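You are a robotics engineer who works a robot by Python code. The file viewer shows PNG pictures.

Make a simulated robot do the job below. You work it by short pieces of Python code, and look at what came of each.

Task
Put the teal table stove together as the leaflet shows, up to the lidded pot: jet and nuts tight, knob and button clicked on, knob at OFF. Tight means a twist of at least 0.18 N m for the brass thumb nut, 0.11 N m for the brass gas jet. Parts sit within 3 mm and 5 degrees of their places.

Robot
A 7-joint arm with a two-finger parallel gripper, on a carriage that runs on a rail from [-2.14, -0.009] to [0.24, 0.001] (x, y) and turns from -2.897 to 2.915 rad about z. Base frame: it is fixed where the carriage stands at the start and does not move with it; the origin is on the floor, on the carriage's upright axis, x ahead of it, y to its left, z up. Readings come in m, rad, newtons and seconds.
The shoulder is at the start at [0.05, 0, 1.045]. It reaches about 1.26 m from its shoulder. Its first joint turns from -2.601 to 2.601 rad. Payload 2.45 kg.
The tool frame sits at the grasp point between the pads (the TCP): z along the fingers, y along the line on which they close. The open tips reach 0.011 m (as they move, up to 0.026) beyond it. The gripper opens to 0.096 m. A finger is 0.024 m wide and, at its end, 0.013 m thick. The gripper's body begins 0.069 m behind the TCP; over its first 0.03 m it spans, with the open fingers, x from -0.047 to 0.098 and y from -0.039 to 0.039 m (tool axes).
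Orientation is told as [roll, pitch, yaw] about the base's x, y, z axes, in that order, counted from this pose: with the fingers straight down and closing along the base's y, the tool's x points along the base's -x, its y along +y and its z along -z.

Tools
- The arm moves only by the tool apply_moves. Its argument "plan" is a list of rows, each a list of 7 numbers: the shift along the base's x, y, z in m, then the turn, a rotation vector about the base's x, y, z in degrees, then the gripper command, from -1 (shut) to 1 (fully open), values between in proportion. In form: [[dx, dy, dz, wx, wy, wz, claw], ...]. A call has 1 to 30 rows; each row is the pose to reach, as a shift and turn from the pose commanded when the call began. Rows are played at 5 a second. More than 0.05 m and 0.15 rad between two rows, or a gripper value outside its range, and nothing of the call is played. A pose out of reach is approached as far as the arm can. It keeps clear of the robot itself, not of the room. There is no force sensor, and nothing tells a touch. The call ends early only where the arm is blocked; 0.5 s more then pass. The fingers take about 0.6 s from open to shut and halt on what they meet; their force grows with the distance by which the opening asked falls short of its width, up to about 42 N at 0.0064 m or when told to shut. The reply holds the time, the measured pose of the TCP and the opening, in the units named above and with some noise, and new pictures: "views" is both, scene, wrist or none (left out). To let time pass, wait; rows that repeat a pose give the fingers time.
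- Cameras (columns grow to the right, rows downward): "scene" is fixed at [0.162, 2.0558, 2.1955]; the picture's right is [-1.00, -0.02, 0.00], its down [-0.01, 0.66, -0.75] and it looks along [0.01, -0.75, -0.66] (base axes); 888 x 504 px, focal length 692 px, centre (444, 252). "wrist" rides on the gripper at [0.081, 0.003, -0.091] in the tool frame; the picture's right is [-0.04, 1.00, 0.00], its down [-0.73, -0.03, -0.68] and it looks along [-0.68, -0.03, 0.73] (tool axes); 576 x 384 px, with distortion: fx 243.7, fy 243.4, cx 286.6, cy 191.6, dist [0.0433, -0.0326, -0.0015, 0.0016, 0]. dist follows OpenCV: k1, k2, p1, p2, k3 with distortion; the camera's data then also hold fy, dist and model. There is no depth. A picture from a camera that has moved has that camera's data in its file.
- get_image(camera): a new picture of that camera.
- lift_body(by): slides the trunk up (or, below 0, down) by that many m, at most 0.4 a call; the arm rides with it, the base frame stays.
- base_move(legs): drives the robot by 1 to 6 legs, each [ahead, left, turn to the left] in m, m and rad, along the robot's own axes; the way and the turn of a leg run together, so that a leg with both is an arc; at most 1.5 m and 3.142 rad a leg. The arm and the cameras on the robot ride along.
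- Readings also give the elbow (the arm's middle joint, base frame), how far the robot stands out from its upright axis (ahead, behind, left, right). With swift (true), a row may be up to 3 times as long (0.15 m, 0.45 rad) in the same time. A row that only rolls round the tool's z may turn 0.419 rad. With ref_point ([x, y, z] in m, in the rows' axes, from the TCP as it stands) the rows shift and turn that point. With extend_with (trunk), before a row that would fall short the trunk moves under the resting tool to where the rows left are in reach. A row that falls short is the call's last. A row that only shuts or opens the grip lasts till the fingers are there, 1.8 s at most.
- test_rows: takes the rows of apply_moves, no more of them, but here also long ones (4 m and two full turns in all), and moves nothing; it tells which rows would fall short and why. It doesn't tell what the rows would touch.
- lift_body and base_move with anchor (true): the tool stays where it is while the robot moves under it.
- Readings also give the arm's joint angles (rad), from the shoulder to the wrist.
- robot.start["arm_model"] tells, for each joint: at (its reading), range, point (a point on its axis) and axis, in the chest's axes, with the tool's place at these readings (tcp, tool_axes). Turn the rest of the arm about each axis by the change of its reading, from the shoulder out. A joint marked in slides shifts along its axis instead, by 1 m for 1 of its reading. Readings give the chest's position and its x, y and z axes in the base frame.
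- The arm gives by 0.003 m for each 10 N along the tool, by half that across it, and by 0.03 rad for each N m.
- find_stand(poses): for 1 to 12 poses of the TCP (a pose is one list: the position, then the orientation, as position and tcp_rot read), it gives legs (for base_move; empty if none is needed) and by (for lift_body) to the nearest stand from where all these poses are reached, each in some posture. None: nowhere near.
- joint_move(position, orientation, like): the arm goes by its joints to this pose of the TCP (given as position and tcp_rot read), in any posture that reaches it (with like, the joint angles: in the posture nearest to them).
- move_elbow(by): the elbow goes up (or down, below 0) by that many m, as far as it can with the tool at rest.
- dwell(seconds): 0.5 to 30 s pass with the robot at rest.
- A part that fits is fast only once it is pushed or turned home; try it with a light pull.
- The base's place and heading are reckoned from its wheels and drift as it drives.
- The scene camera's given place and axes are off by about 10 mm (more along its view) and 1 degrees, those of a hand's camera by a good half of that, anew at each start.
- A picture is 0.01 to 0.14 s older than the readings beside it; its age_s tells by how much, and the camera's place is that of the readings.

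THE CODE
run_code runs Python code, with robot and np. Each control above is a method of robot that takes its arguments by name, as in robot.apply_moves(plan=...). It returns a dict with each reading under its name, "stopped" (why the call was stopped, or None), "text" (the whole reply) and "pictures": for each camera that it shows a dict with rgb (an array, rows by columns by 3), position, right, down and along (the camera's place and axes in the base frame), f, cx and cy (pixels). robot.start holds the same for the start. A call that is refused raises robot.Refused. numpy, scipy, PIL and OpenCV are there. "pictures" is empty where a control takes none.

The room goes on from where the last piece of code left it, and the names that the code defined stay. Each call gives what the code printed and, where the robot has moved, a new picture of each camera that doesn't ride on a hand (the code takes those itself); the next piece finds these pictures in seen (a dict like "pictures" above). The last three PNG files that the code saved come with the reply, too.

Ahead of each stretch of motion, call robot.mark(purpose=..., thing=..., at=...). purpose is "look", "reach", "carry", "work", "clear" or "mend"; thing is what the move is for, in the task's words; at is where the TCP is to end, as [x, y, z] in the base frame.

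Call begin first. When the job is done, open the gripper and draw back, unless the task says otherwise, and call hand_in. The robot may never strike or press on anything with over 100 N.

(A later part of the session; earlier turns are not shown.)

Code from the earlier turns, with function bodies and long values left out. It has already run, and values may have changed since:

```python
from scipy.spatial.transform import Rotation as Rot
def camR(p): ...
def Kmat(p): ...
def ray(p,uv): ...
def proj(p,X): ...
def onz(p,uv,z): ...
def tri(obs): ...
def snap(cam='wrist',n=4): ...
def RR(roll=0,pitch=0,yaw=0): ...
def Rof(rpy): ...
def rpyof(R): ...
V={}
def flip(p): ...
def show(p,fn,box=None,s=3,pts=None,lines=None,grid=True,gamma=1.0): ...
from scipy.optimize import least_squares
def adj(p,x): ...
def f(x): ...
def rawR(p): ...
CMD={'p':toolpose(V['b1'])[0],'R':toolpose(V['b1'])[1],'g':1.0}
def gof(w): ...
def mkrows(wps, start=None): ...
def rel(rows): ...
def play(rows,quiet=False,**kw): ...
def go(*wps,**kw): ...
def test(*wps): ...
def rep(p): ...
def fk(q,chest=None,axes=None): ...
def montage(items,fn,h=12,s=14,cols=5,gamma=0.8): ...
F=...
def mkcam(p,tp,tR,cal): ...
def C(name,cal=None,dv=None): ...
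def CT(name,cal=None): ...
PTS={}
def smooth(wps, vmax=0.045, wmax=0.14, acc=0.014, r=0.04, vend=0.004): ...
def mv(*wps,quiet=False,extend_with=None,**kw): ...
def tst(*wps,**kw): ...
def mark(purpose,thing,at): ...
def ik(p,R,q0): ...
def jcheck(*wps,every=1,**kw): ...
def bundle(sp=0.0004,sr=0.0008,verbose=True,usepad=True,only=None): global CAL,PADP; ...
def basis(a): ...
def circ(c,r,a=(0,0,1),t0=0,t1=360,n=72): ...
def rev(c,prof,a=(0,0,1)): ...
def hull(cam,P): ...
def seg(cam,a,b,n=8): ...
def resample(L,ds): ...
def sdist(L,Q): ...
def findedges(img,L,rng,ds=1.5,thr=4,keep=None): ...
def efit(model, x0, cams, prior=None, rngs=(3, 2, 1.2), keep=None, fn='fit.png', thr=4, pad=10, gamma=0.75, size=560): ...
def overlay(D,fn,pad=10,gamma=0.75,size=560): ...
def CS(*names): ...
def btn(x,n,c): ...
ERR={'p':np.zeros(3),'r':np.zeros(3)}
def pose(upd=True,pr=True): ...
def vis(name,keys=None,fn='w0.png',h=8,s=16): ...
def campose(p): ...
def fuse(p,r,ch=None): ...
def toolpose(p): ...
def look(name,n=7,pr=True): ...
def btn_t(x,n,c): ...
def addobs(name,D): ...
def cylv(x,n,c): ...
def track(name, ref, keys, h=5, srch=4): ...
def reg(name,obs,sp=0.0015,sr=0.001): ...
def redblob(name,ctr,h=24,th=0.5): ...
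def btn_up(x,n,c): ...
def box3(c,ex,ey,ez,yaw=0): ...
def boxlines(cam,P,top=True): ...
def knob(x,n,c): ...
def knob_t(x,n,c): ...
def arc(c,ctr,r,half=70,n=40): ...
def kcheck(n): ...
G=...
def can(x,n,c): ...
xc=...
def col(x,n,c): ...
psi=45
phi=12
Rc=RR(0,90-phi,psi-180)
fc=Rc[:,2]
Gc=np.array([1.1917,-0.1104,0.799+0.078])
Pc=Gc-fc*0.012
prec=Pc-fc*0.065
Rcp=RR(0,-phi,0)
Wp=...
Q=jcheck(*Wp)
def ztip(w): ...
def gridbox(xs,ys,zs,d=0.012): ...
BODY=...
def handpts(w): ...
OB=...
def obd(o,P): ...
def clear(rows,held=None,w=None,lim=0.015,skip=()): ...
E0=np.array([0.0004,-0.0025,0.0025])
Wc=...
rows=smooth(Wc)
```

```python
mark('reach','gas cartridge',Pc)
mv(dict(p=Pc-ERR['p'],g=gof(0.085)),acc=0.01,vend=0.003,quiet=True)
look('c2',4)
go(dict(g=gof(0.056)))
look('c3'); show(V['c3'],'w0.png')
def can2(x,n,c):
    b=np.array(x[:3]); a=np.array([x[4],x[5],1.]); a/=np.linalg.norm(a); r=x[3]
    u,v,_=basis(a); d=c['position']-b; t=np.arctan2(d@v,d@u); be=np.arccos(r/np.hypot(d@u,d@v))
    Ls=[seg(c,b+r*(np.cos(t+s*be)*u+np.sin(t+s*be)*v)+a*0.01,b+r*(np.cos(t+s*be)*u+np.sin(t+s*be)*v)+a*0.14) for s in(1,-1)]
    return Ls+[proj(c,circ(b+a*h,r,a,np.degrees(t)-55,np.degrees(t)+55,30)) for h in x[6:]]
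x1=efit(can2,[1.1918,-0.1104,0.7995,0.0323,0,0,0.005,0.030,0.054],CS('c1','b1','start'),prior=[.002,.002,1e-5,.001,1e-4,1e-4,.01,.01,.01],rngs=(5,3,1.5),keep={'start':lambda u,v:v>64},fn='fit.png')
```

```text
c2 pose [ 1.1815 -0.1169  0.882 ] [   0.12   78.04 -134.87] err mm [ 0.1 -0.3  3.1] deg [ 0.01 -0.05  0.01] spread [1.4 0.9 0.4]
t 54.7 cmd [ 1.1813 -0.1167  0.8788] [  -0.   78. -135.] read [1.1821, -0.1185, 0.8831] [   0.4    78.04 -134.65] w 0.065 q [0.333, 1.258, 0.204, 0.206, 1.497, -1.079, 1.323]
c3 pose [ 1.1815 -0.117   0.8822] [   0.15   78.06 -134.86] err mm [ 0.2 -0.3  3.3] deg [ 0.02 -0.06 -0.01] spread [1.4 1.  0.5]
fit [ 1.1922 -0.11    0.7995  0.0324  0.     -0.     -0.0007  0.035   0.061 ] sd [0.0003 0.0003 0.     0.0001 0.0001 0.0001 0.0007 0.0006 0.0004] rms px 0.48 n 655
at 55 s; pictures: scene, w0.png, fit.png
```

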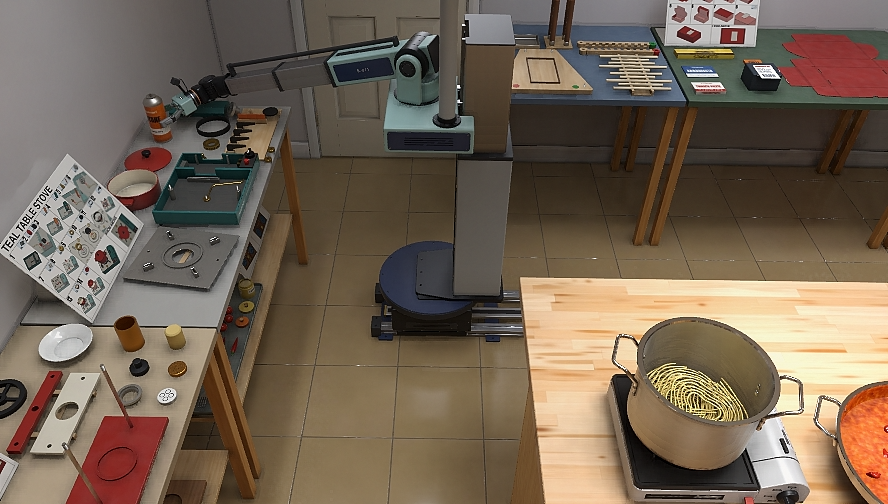

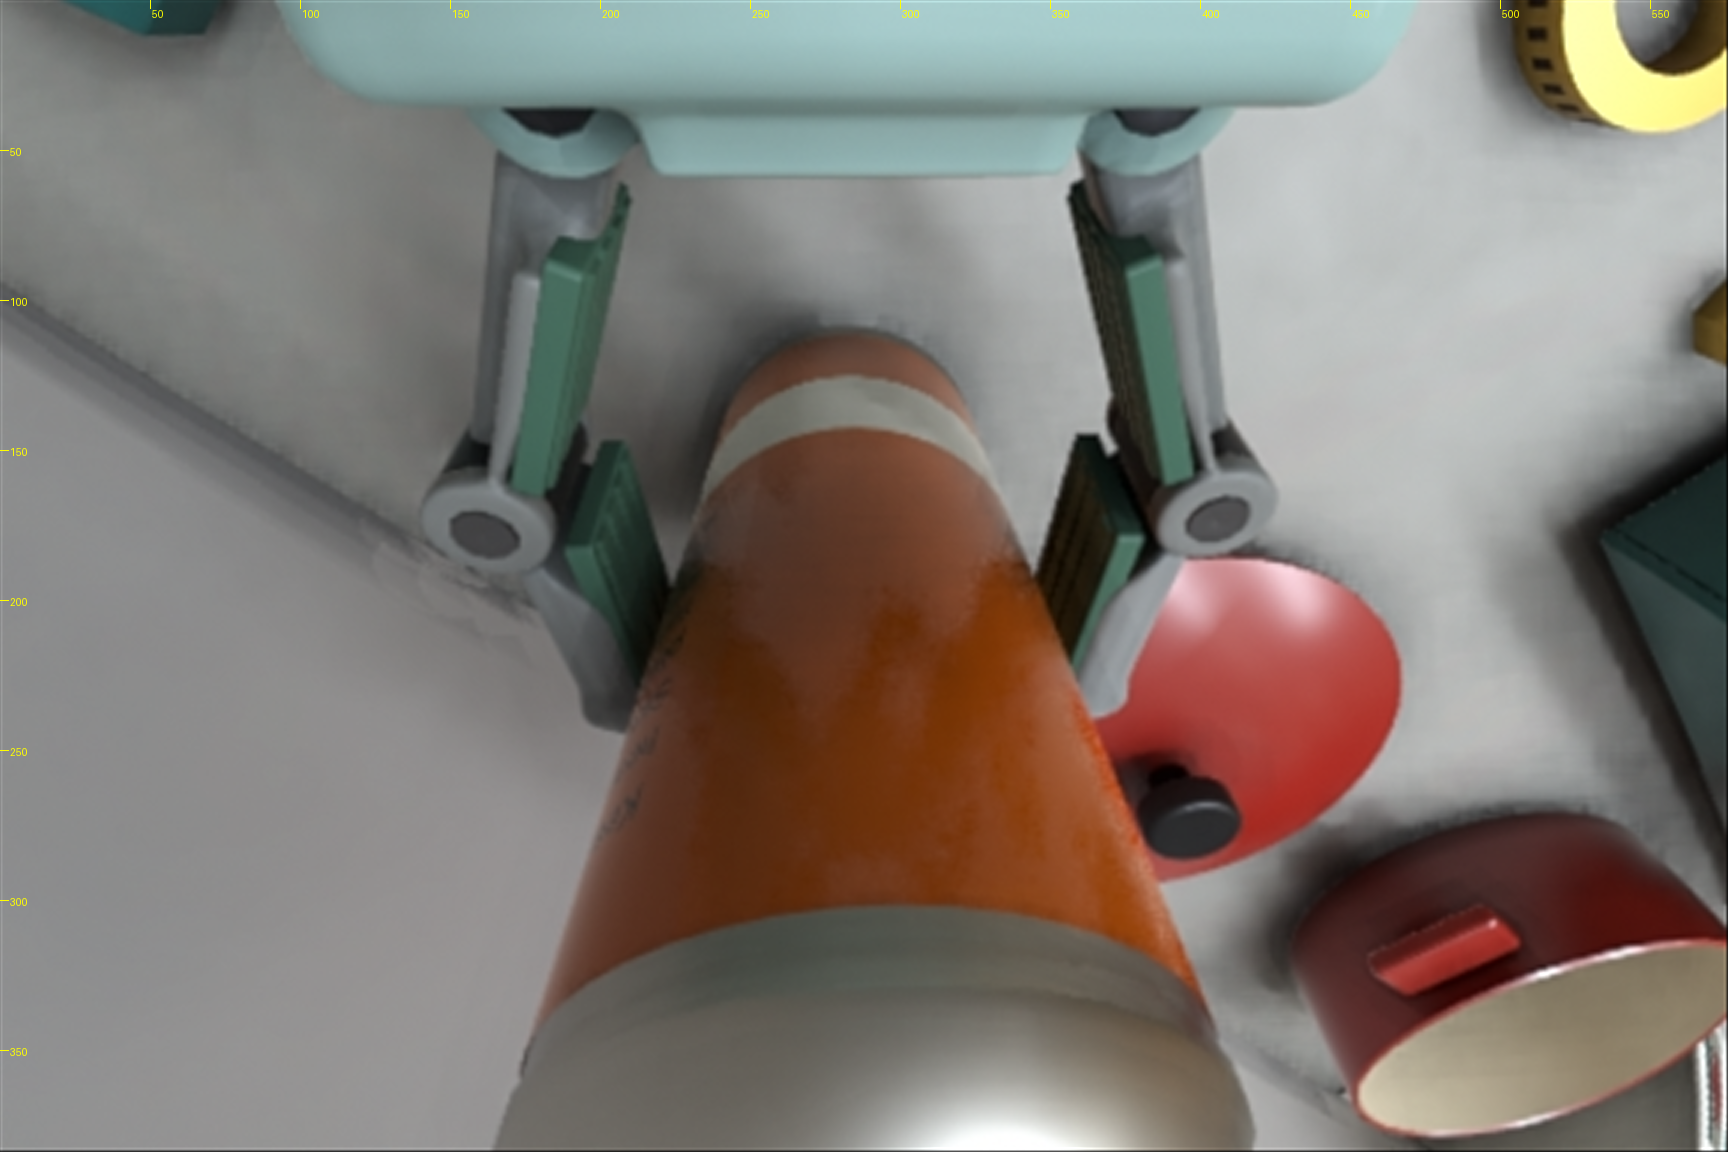

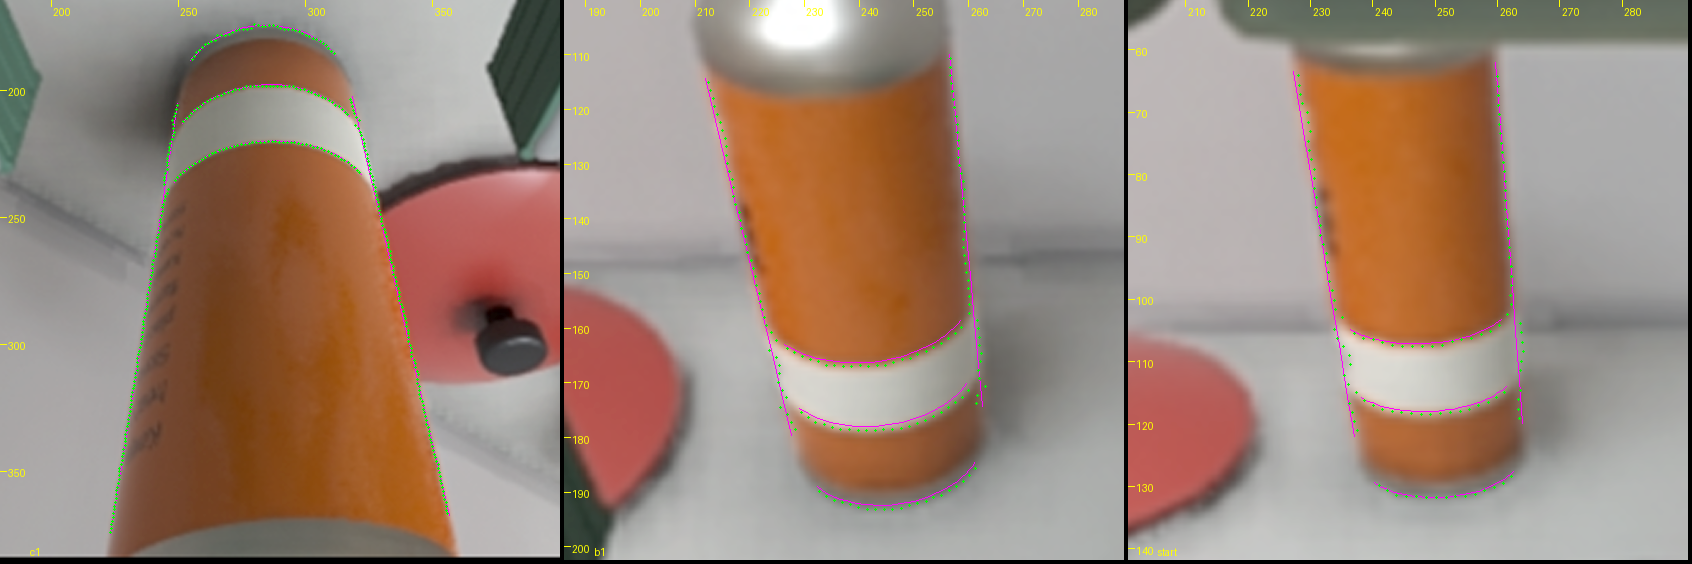

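```python
def can3(x,n,c):
    return can2([x[0],x[1],x[2],0.0325,x[3],x[4],0.0353,0.0612,0.1483],n,c)
x3=efit(can3,[1.1918,-0.1104,0.799,0,0],CS('c3'),prior=[.003,.003,.003,.01,.01],rngs=(6,3,1.5),fn='fit.png')
c=C('c3'); Cb_t=c['tR'].T@(x3[:3]-c['tp']); Ca_t=c['tR'].T@np.array([x3[3],x3[4],1]); Ca_t/=np.linalg.norm(Ca_t); print(Cb_t,Ca_t,np.degrees(np.arctan2(-Ca_t[2],Ca_t[0])))
canP=rev(Cb_t,[(0.0325,h) for h in np.linspace(0,0.155,8)]+[(0.017,0.174),(0.003,0.183)],Ca_t)[::4]
Rcp=RR(0,-12,0.2); print('axis at place',Rcp@Ca_t)
Cb_goal=np.array([1.0355,0.1068,0.8465]); Pcp=Cb_goal-Rcp@Cb_t; print(Pcp)
hov=Pcp+[0,0,0.048]
Wp=[dict(p=CMD['p']+[-0.005,0,0.05],r=0.03),dict(p=[1.07,0.0,0.99],R=RR(0,35,-70),r=0.08),dict(p=hov+[0.005,-0.01,0.04]-E0,R=RR(0,-8,-6),r=0.03),dict(p=hov-E0,R=Rcp)]
rows=smooth(Wp); jcheck(*Wp); clear(rows,held=canP,w=0.065,lim=0.03,skip=['can'])
```

```text
fit [ 1.191  -0.1063  0.8034 -0.0133 -0.0408] sd [0.0002 0.0002 0.0003 0.002  0.0033] rms px 0.82 n 357
[-0.074  -0.0009  0.0302] [ 0.9695  0.0199 -0.2441] 14.134298486629643
axis at place [-0.9992  0.0164  0.0372]
[0.9568 0.1074 0.8607]
24 rows; min [-0.16  1.28  0.11  0.11 -0.04 -1.81  0.17] max [ 0.33  1.55  0.21  0.21  1.49 -1.08  1.39] end [-0.16  1.46  0.11  0.11 -0.03 -1.25  0.17] OK max step [0.03 0.04 0.01 0.01 0.11 0.09 0.1 ]
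clearance mm (row of 24): {'held:table': (11.9, 0), 'held:stove': (7.5, 23), 'held:knob': (26.1, 23)}
at 55 s; pictures: fit.png
```

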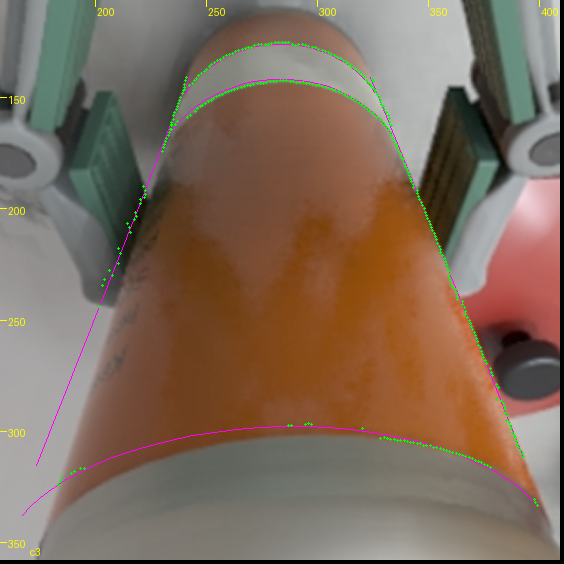

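```python
Ec={0:[(223.5,195),(207,243),(190.5,297)],1:[(345,192),(357.5,222),(386,294)],2:[(284.5,124.5)],3:[(284.5,142)],4:[(299,301.5),(230,313),(370,313.5)]}
c=C('c3')
def f(x):
    Ls=can3(x,'c3',c); r=[]
    for k,Q in Ec.items():
        Q=np.array(Q,float)
        r.append(sdist(Ls[k],Q) if k>1 else min([sdist(Ls[j],Q) for j in (0,1)],key=lambda e:np.abs(e).sum()))
    return np.r_[np.concatenate(r),x[3:]/0.01]
s=least_squares(f,[1.1918,-0.1104,0.799,0,0],x_scale=0.001); print(s.x,s.fun.round(1))
x3=efit(can3,s.x,CS('c3'),prior=[.003,.003,.003,.01,.01],rngs=(2,1.5),fn='fit.png',keep={'c3':lambda u,v:not(185<v<245 and (u<228 or u>340))},size=800)
Cb_t=c['tR'].T@(x3[:3]-c['tp']); Ca_t=c['tR'].T@np.array([x3[3],x3[4],1]); Ca_t/=np.linalg.norm(Ca_t); print(Cb_t,Ca_t,np.degrees(np.arctan2(-Ca_t[2],Ca_t[0])))
```

```text
[ 1.1905 -0.108   0.8011 -0.0023 -0.0045] [ 0.2 -0.8  0.2  0.3  0.6 -0.3  0.1  0.5 -0.7  0.5  0.2 -0.2 -0.5]
fit [ 1.1908 -0.1073  0.8004 -0.0013 -0.0036] sd [0.0001 0.0001 0.0002 0.0014 0.0014] rms px 0.34 n 457
[-0.0772 -0.0003  0.03  ] [ 0.9776  0.0022 -0.2103] 12.138311564529443
at 55 s; pictures: fit.png
```

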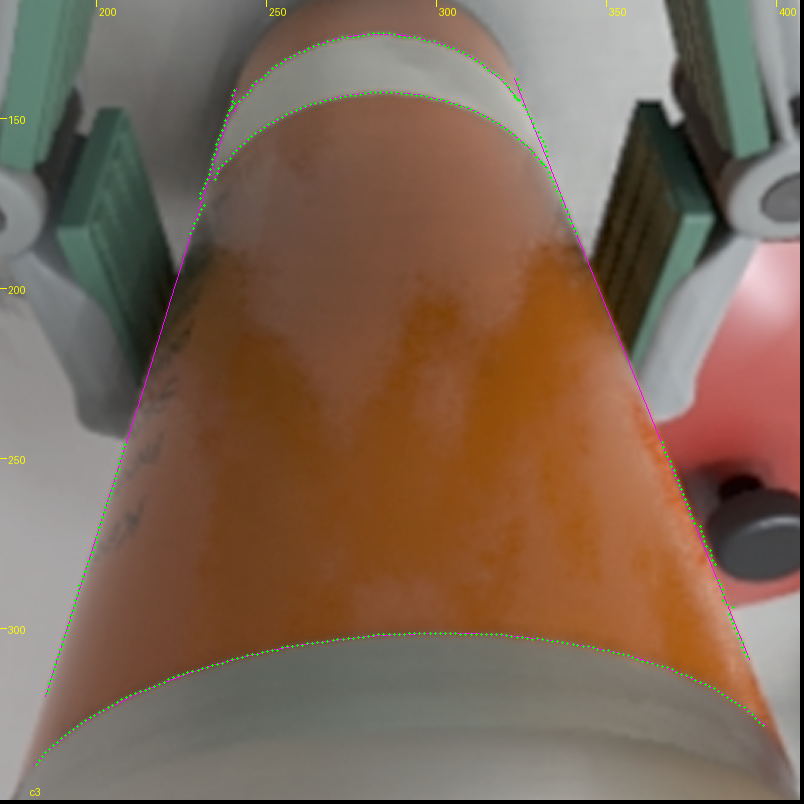

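```python
canP=rev(Cb_t,[(0.0325,h) for h in np.linspace(0,0.155,8)]+[(0.017,0.174),(0.003,0.183)],Ca_t)[::4]
Rcp=RR(0,-12.1,0.1); print('axis at place',Rcp@Ca_t)
Pcp=Cb_goal-Rcp@Cb_t; print(Pcp)
hov=Pcp+[0,0,0.046]
Wp=[dict(p=CMD['p']+[-0.005,0,0.05],r=0.03),dict(p=[1.07,0.0,0.99],R=RR(0,35,-70),r=0.08),dict(p=hov+[0.005,-0.01,0.04]-E0,R=RR(0,-8,-6),r=0.03),dict(p=hov-E0,R=Rcp)]
rows=smooth(Wp); clear(rows,held=canP,w=0.065,lim=0.03,skip=['can'])
mark('carry','gas cartridge',Pcp)
play(rows); OB.pop('can'); look('c4'); show(V['c4'],'w0.png')
o=vis('c4',fn='w1.png')
```

```text
axis at place [-1.      0.0004  0.0007]
[0.9537 0.107  0.8597]
clearance mm (row of 24): {'held:table': (10.2, 0), 'held:stove': (5.5, 23), 'held:knob': (21.8, 23), 'held:panel': (24.6, 23), 'stove': (28.6, 23)}
t 60.7 cmd [0.9533 0.1095 0.9032] [  0.  -12.1   0.1] read [0.954, 0.1063, 0.9054] [  0.11 -11.97  -0.06] w 0.065 q [-0.155, 1.456, 0.106, 0.106, -0.031, -1.248, 0.166]
c4 pose [0.9531 0.1076 0.9053] [  0.14 -11.99  -0.12] err mm [-0.2 -1.9  2.1] deg [ 0.13  0.11 -0.19] spread [1.  0.2 1.3]
at 61 s; pictures: scene, w0.png, w1.png
```

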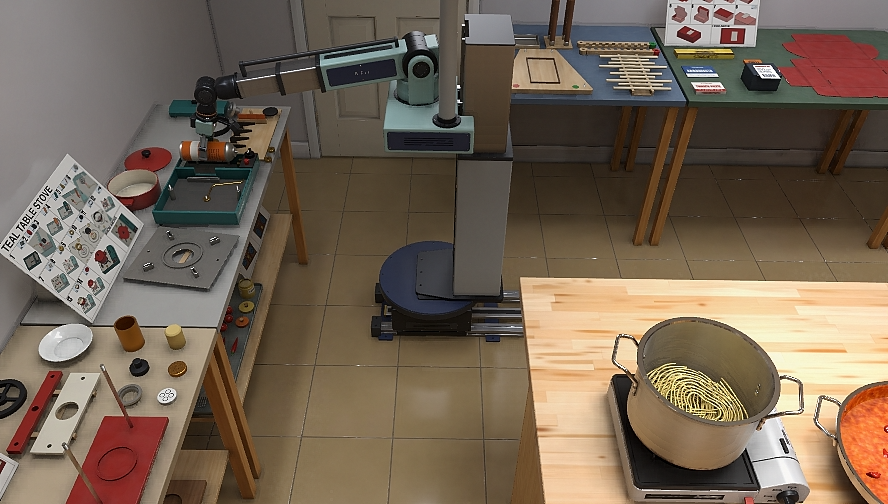

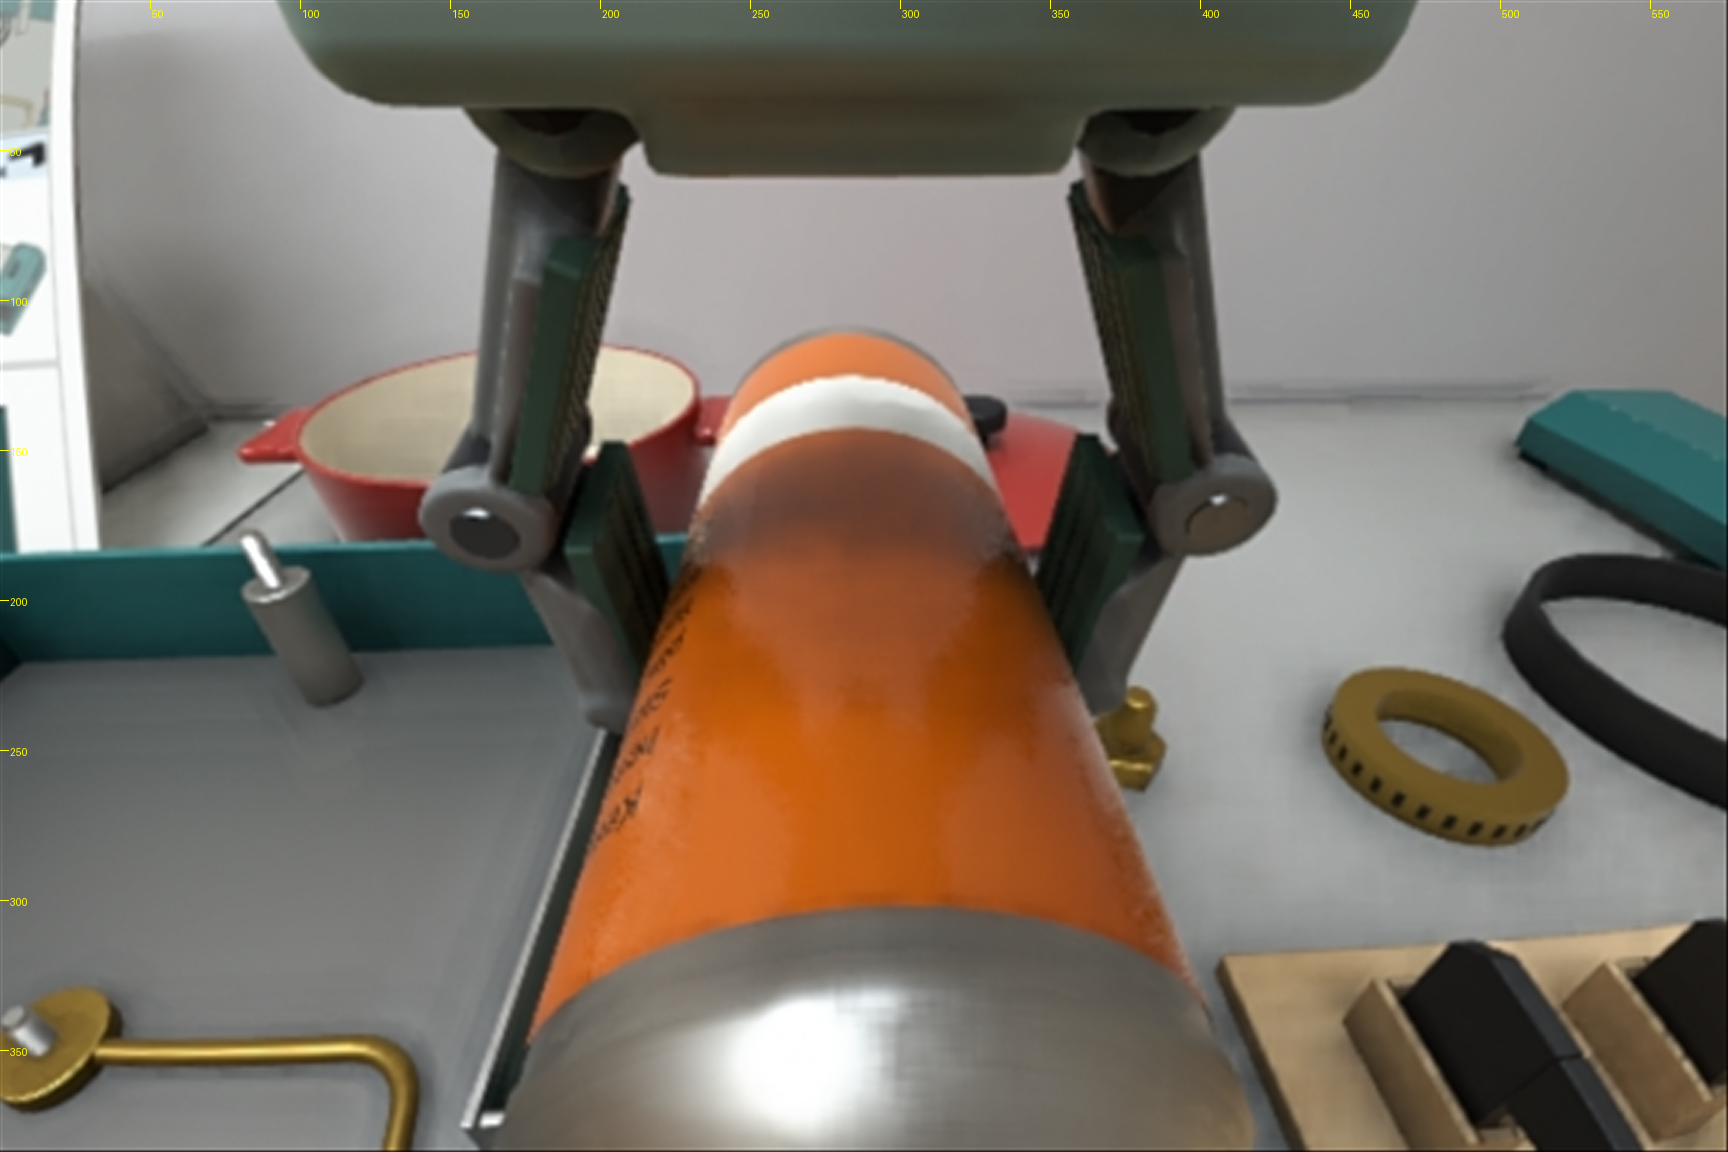

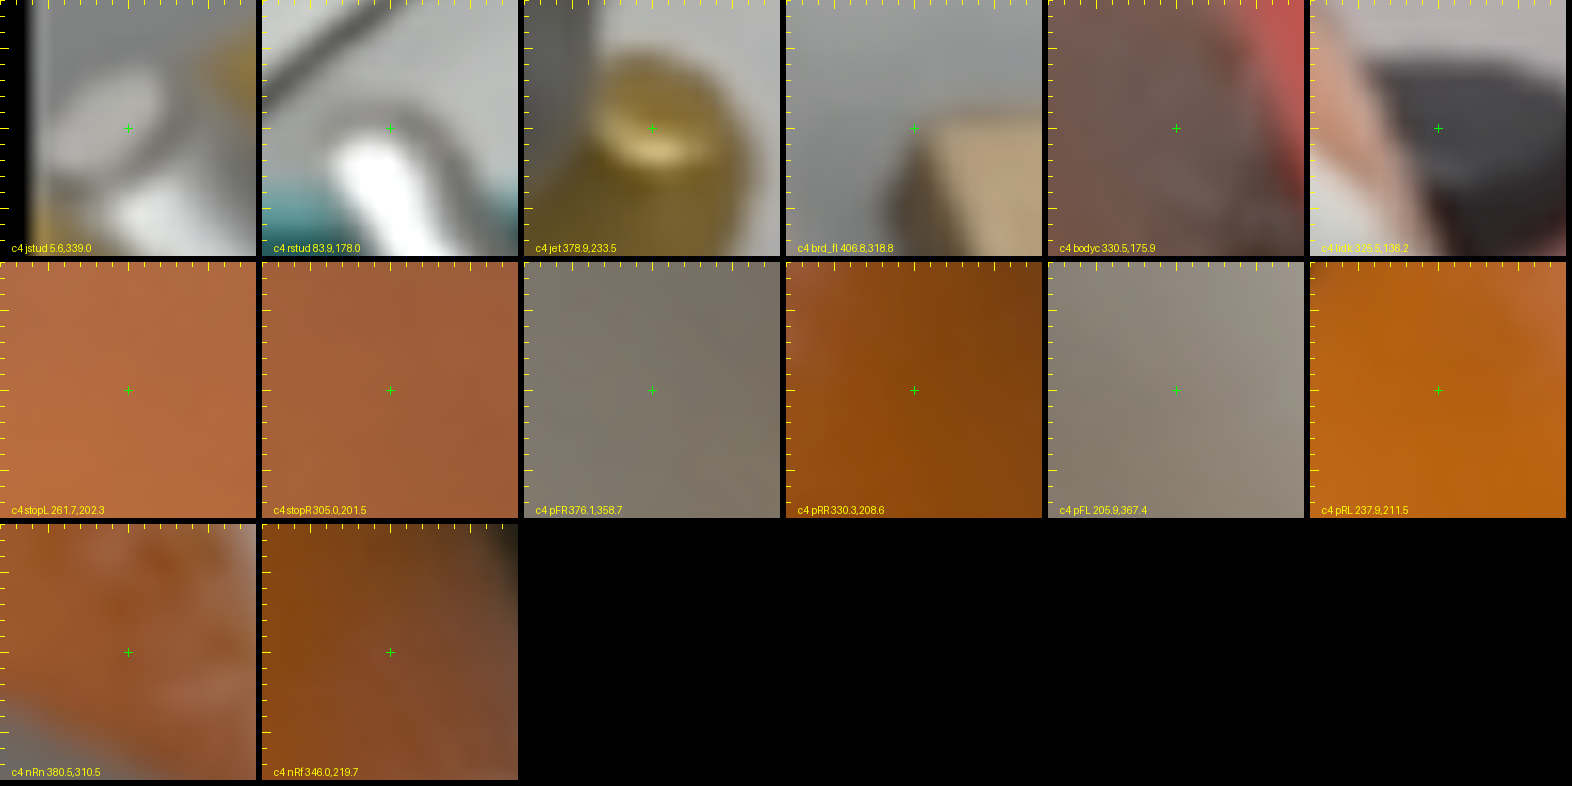

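```python
c=reg('c4',dict(jstud=(4.3,338.6),rstud=(83.0,177.9),jet=(378.9,232.9),brd_fl=(407.3,318.3)))
def rep_can(c):
    b=c['tp']+c['tR']@Cb_t; a=c['tR']@Ca_t; print('bottom',b,'collar',b+a*0.1743,'goal-b mm',(Cb_goal-b)*1e3); return b,a
b,a=rep_can(c)
mid=b+a*0.078; d=np.array([1.0355-b[0],0.1066-mid[1],0]); print(d*1e3)
yawfix=-np.arctan2(-a[1],-a[0])+np.radians(0.15); print(np.degrees(yawfix))
Rn=Rot.from_euler('z',yawfix).as_matrix()@CMD['R']
p0=CMD['p']+d
mv(dict(p=p0+[0,0,-0.012],R=Rn,r=0.004),dict(p=p0+[0,0,-0.036]),acc=0.005,vend=0.002,vmax=0.012,wmax=0.04)
look('c5'); show(V['c5'],'w0.png'); c=reg('c5',track('c5','c4',['jstud','rstud','jet','brd_fl'])); rep_can(c)
```

```text
reg c4 dv deg [ 0.04 -0.02 -0.02] mm [ 0.19 -0.18 -0.82] tp [0.9533 0.1074 0.9044] err [-0.03 -2.1   1.27] res {'jstud': (0.1, 0.2), 'rstud': (0.1, -0.4), 'jet': (0.1, 0.0), 'brd_fl': (-0.2, 0.1)}
bottom [1.035  0.1069 0.8911] collar [0.8608 0.1077 0.8915] goal-b mm [  0.4514  -0.1399 -44.6485]
[ 0.4514 -0.6607  0.    ]
0.3856843028104528
t 62.0 cmd [0.9538 0.1088 0.8672] [  0.   -12.1    0.49] read [0.9546, 0.1065, 0.8703] [  0.06 -11.97   0.4 ] w 0.065 q [-0.152, 1.403, 0.108, 0.11, -0.031, -1.197, 0.157]
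c5 pose [0.954  0.1062 0.8697] [  0.05 -11.94   0.31] err mm [ 0.3 -2.6  2.5] deg [ 0.05  0.16 -0.17] spread [1.3 2.3 0.3]
drop jet 0.7
reg c5 dv deg [-0.02  0.    0.02] mm [-0.39 -0.21  0.24] tp [0.9536 0.106  0.8699] err [-0.13 -2.78  2.77] res {'rstud': (-0.0, 0.1), 'brd_fl': (0.0, -0.1)}
bottom [1.0354 0.1062 0.8565] collar [0.8611 0.1056 0.8571] goal-b mm [  0.1123   0.5879 -10.0395]
at 62 s; pictures: scene, w0.png
```

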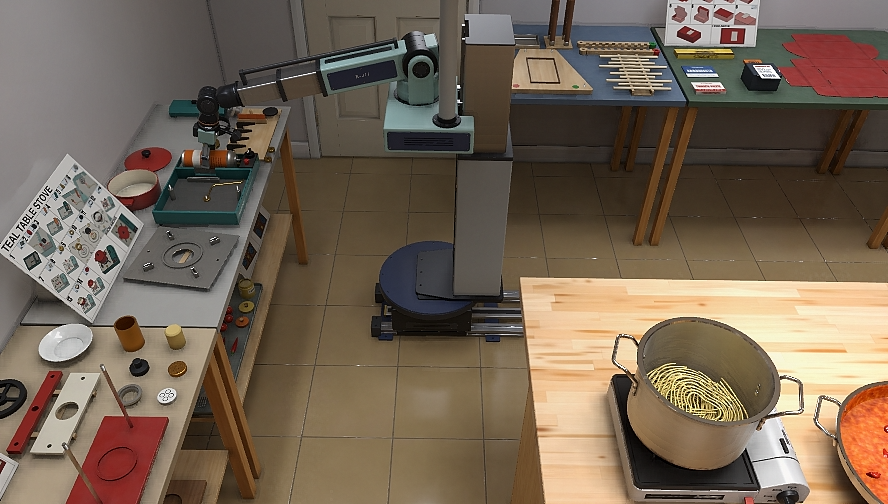

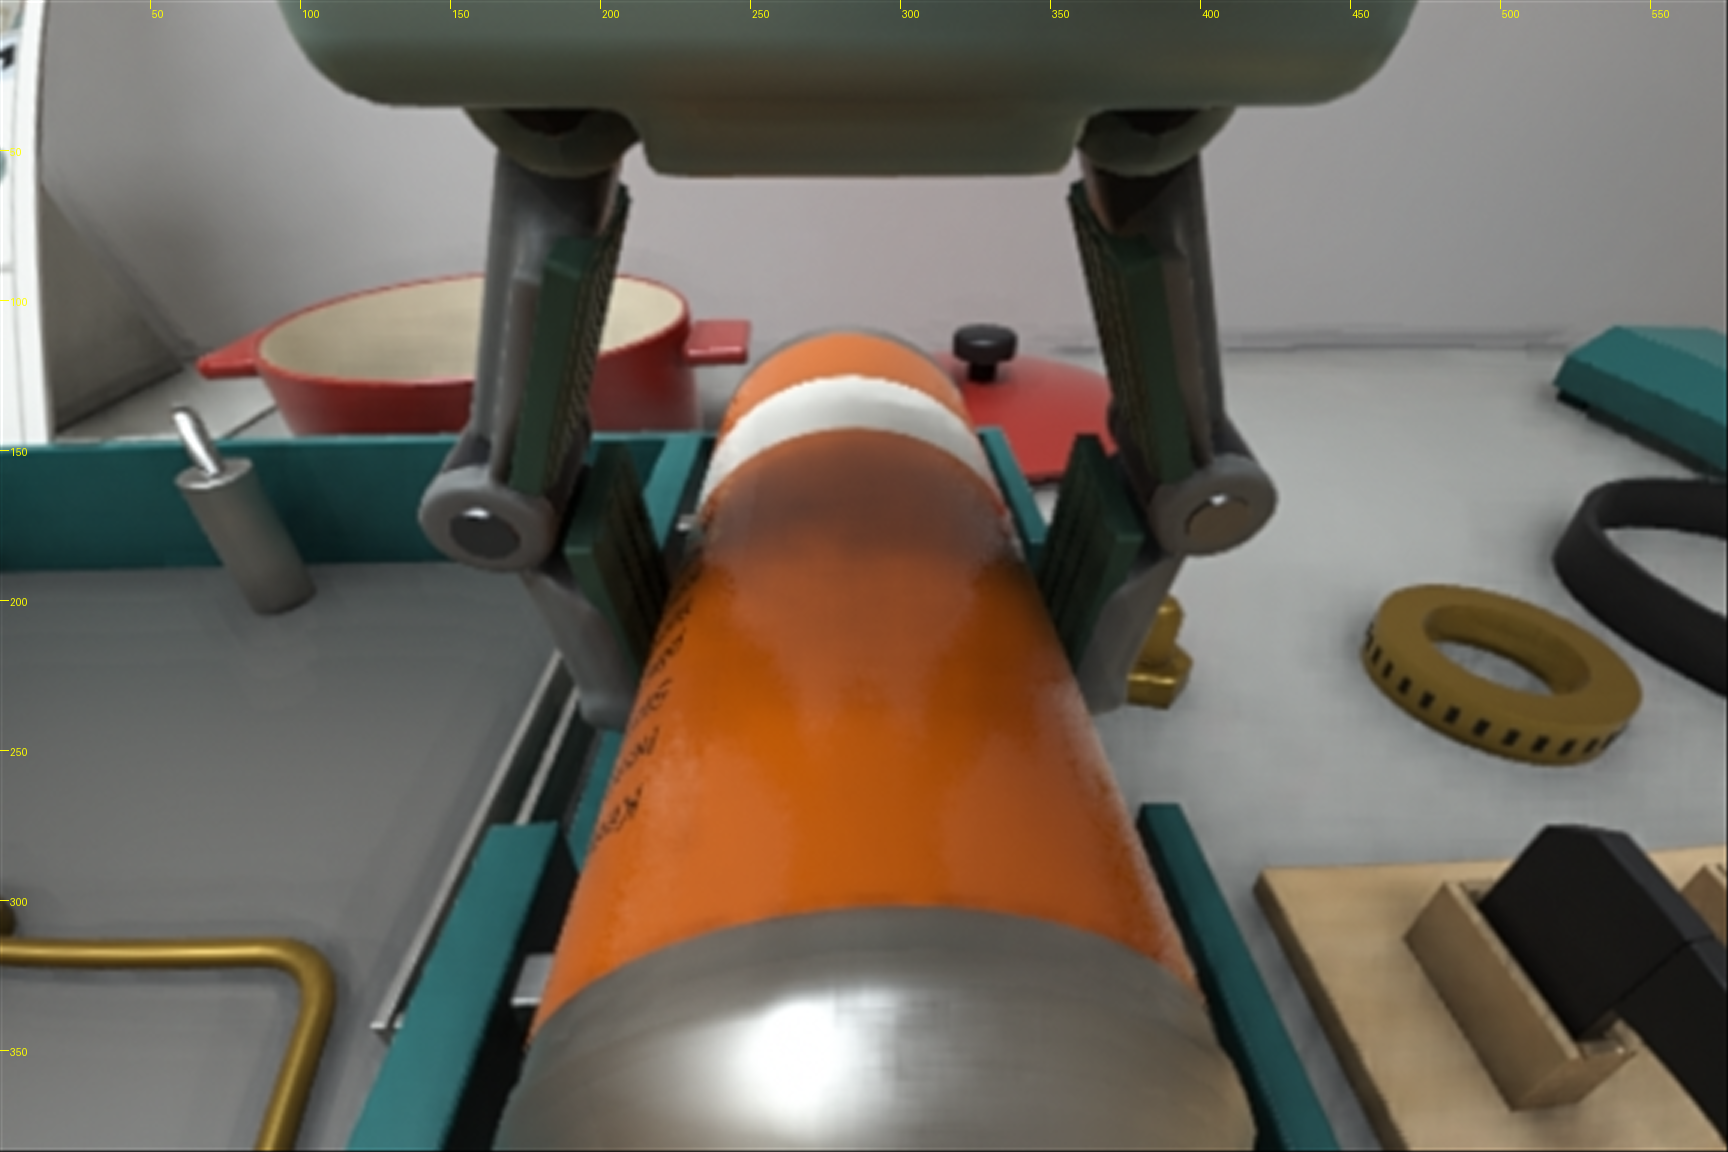

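```python
mv(dict(p=CMD['p']+[0,0.0006,-0.012]),acc=0.003,vend=0.002,vmax=0.005)
look('c6'); show(V['c6'],'w0.png'); c=reg('c6',track('c6','c5',['rstud','brd_fl','nRn','lidk','bodyc'])); rep_can(c)
x=efit(lambda x,n,c:can3(x,n,c) ,x3,{'c6':dict(C('c3'),rgb=V['c6']['rgb'])},prior=[.003,.003,.003,.01,.01],rngs=(2,1.5),fn=None,keep={'c6':lambda u,v:not(185<v<245 and (u<228 or u>340))}); print((x-x3)*1e3)
```

```text
t 63.0 cmd [0.9538 0.1094 0.8552] [  0.   -12.1    0.49] read [0.9552, 0.1043, 0.8595] [  0.17 -12.03   0.29] w 0.065 q [-0.152, 1.388, 0.11, 0.112, -0.03, -1.182, 0.157]
c6 pose [0.9551 0.1062 0.8589] [  0.14 -11.97   0.27] err mm [ 1.3 -3.2  3.7] deg [ 0.13  0.13 -0.19] spread [0.8 1.2 0.1]
reg c6 dv deg [-0.06 -0.02  0.  ] mm [-0.37 -0.19  0.17] tp [0.9547 0.106  0.859 ] err [ 0.92 -3.42  3.85] res {'rstud': (-0.0, 0.2), 'brd_fl': (0.0, -0.1), 'nRn': (-0.0, 0.1), 'lidk': (0.1, 0.0), 'bodyc': (-0.1, -0.3)}
bottom [1.0364 0.1061 0.8457] collar [0.8621 0.1056 0.8461] goal-b mm [-0.9455  0.6793  0.815 ]
fit [ 1.1909 -0.1075  0.8007 -0.0033 -0.0049] sd [0.0001 0.0001 0.0001 0.0013 0.0013] rms px 0.25 n 462
[ 0.166  -0.1163  0.3253 -2.0145 -1.3282]
at 63 s; pictures: scene, w0.png
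```

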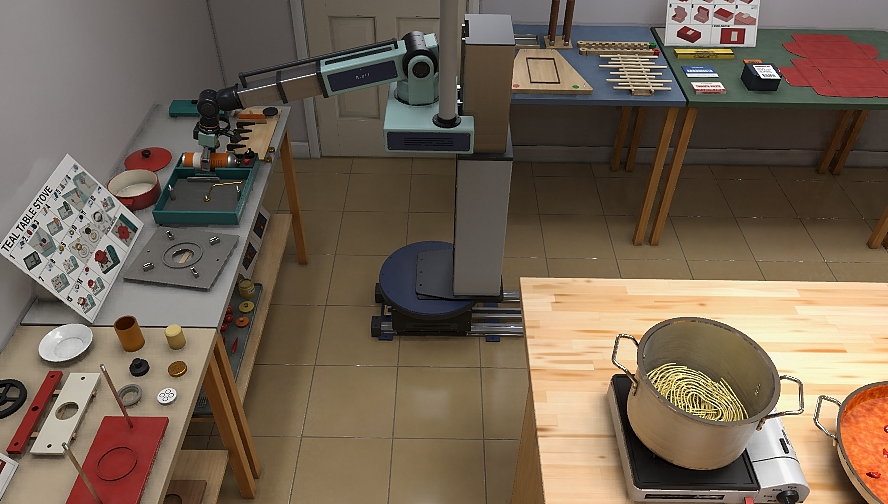

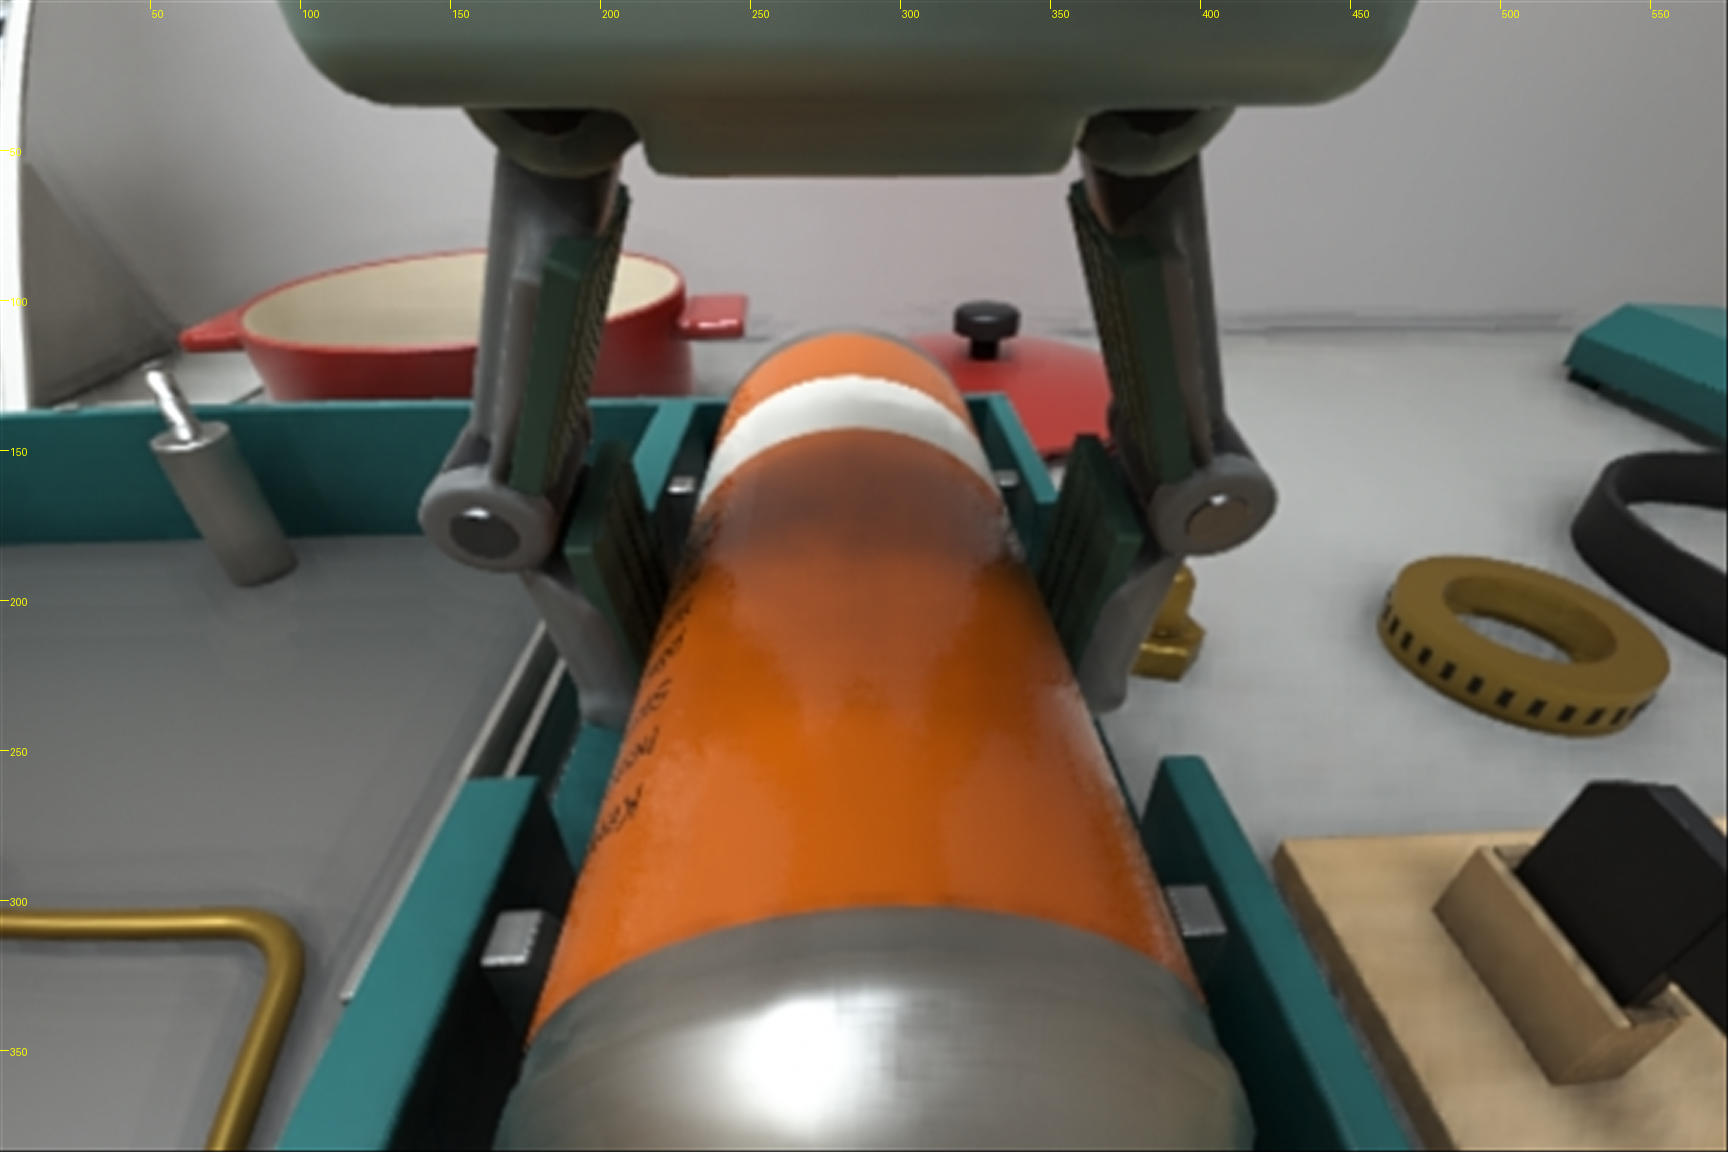

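```python
show(V['k3'],'w0.png',box=(35,50,215,115),s=9,gamma=0.7)
show(V['b1'],'w1.png',box=(310,145,430,320),s=7,gamma=0.7)
show(V['c6'],'w2.png',box=(500,85,576,160),s=12,gamma=0.6)
```

```text
at 63 s; pictures: w0.png, w1.png, w2.png
```

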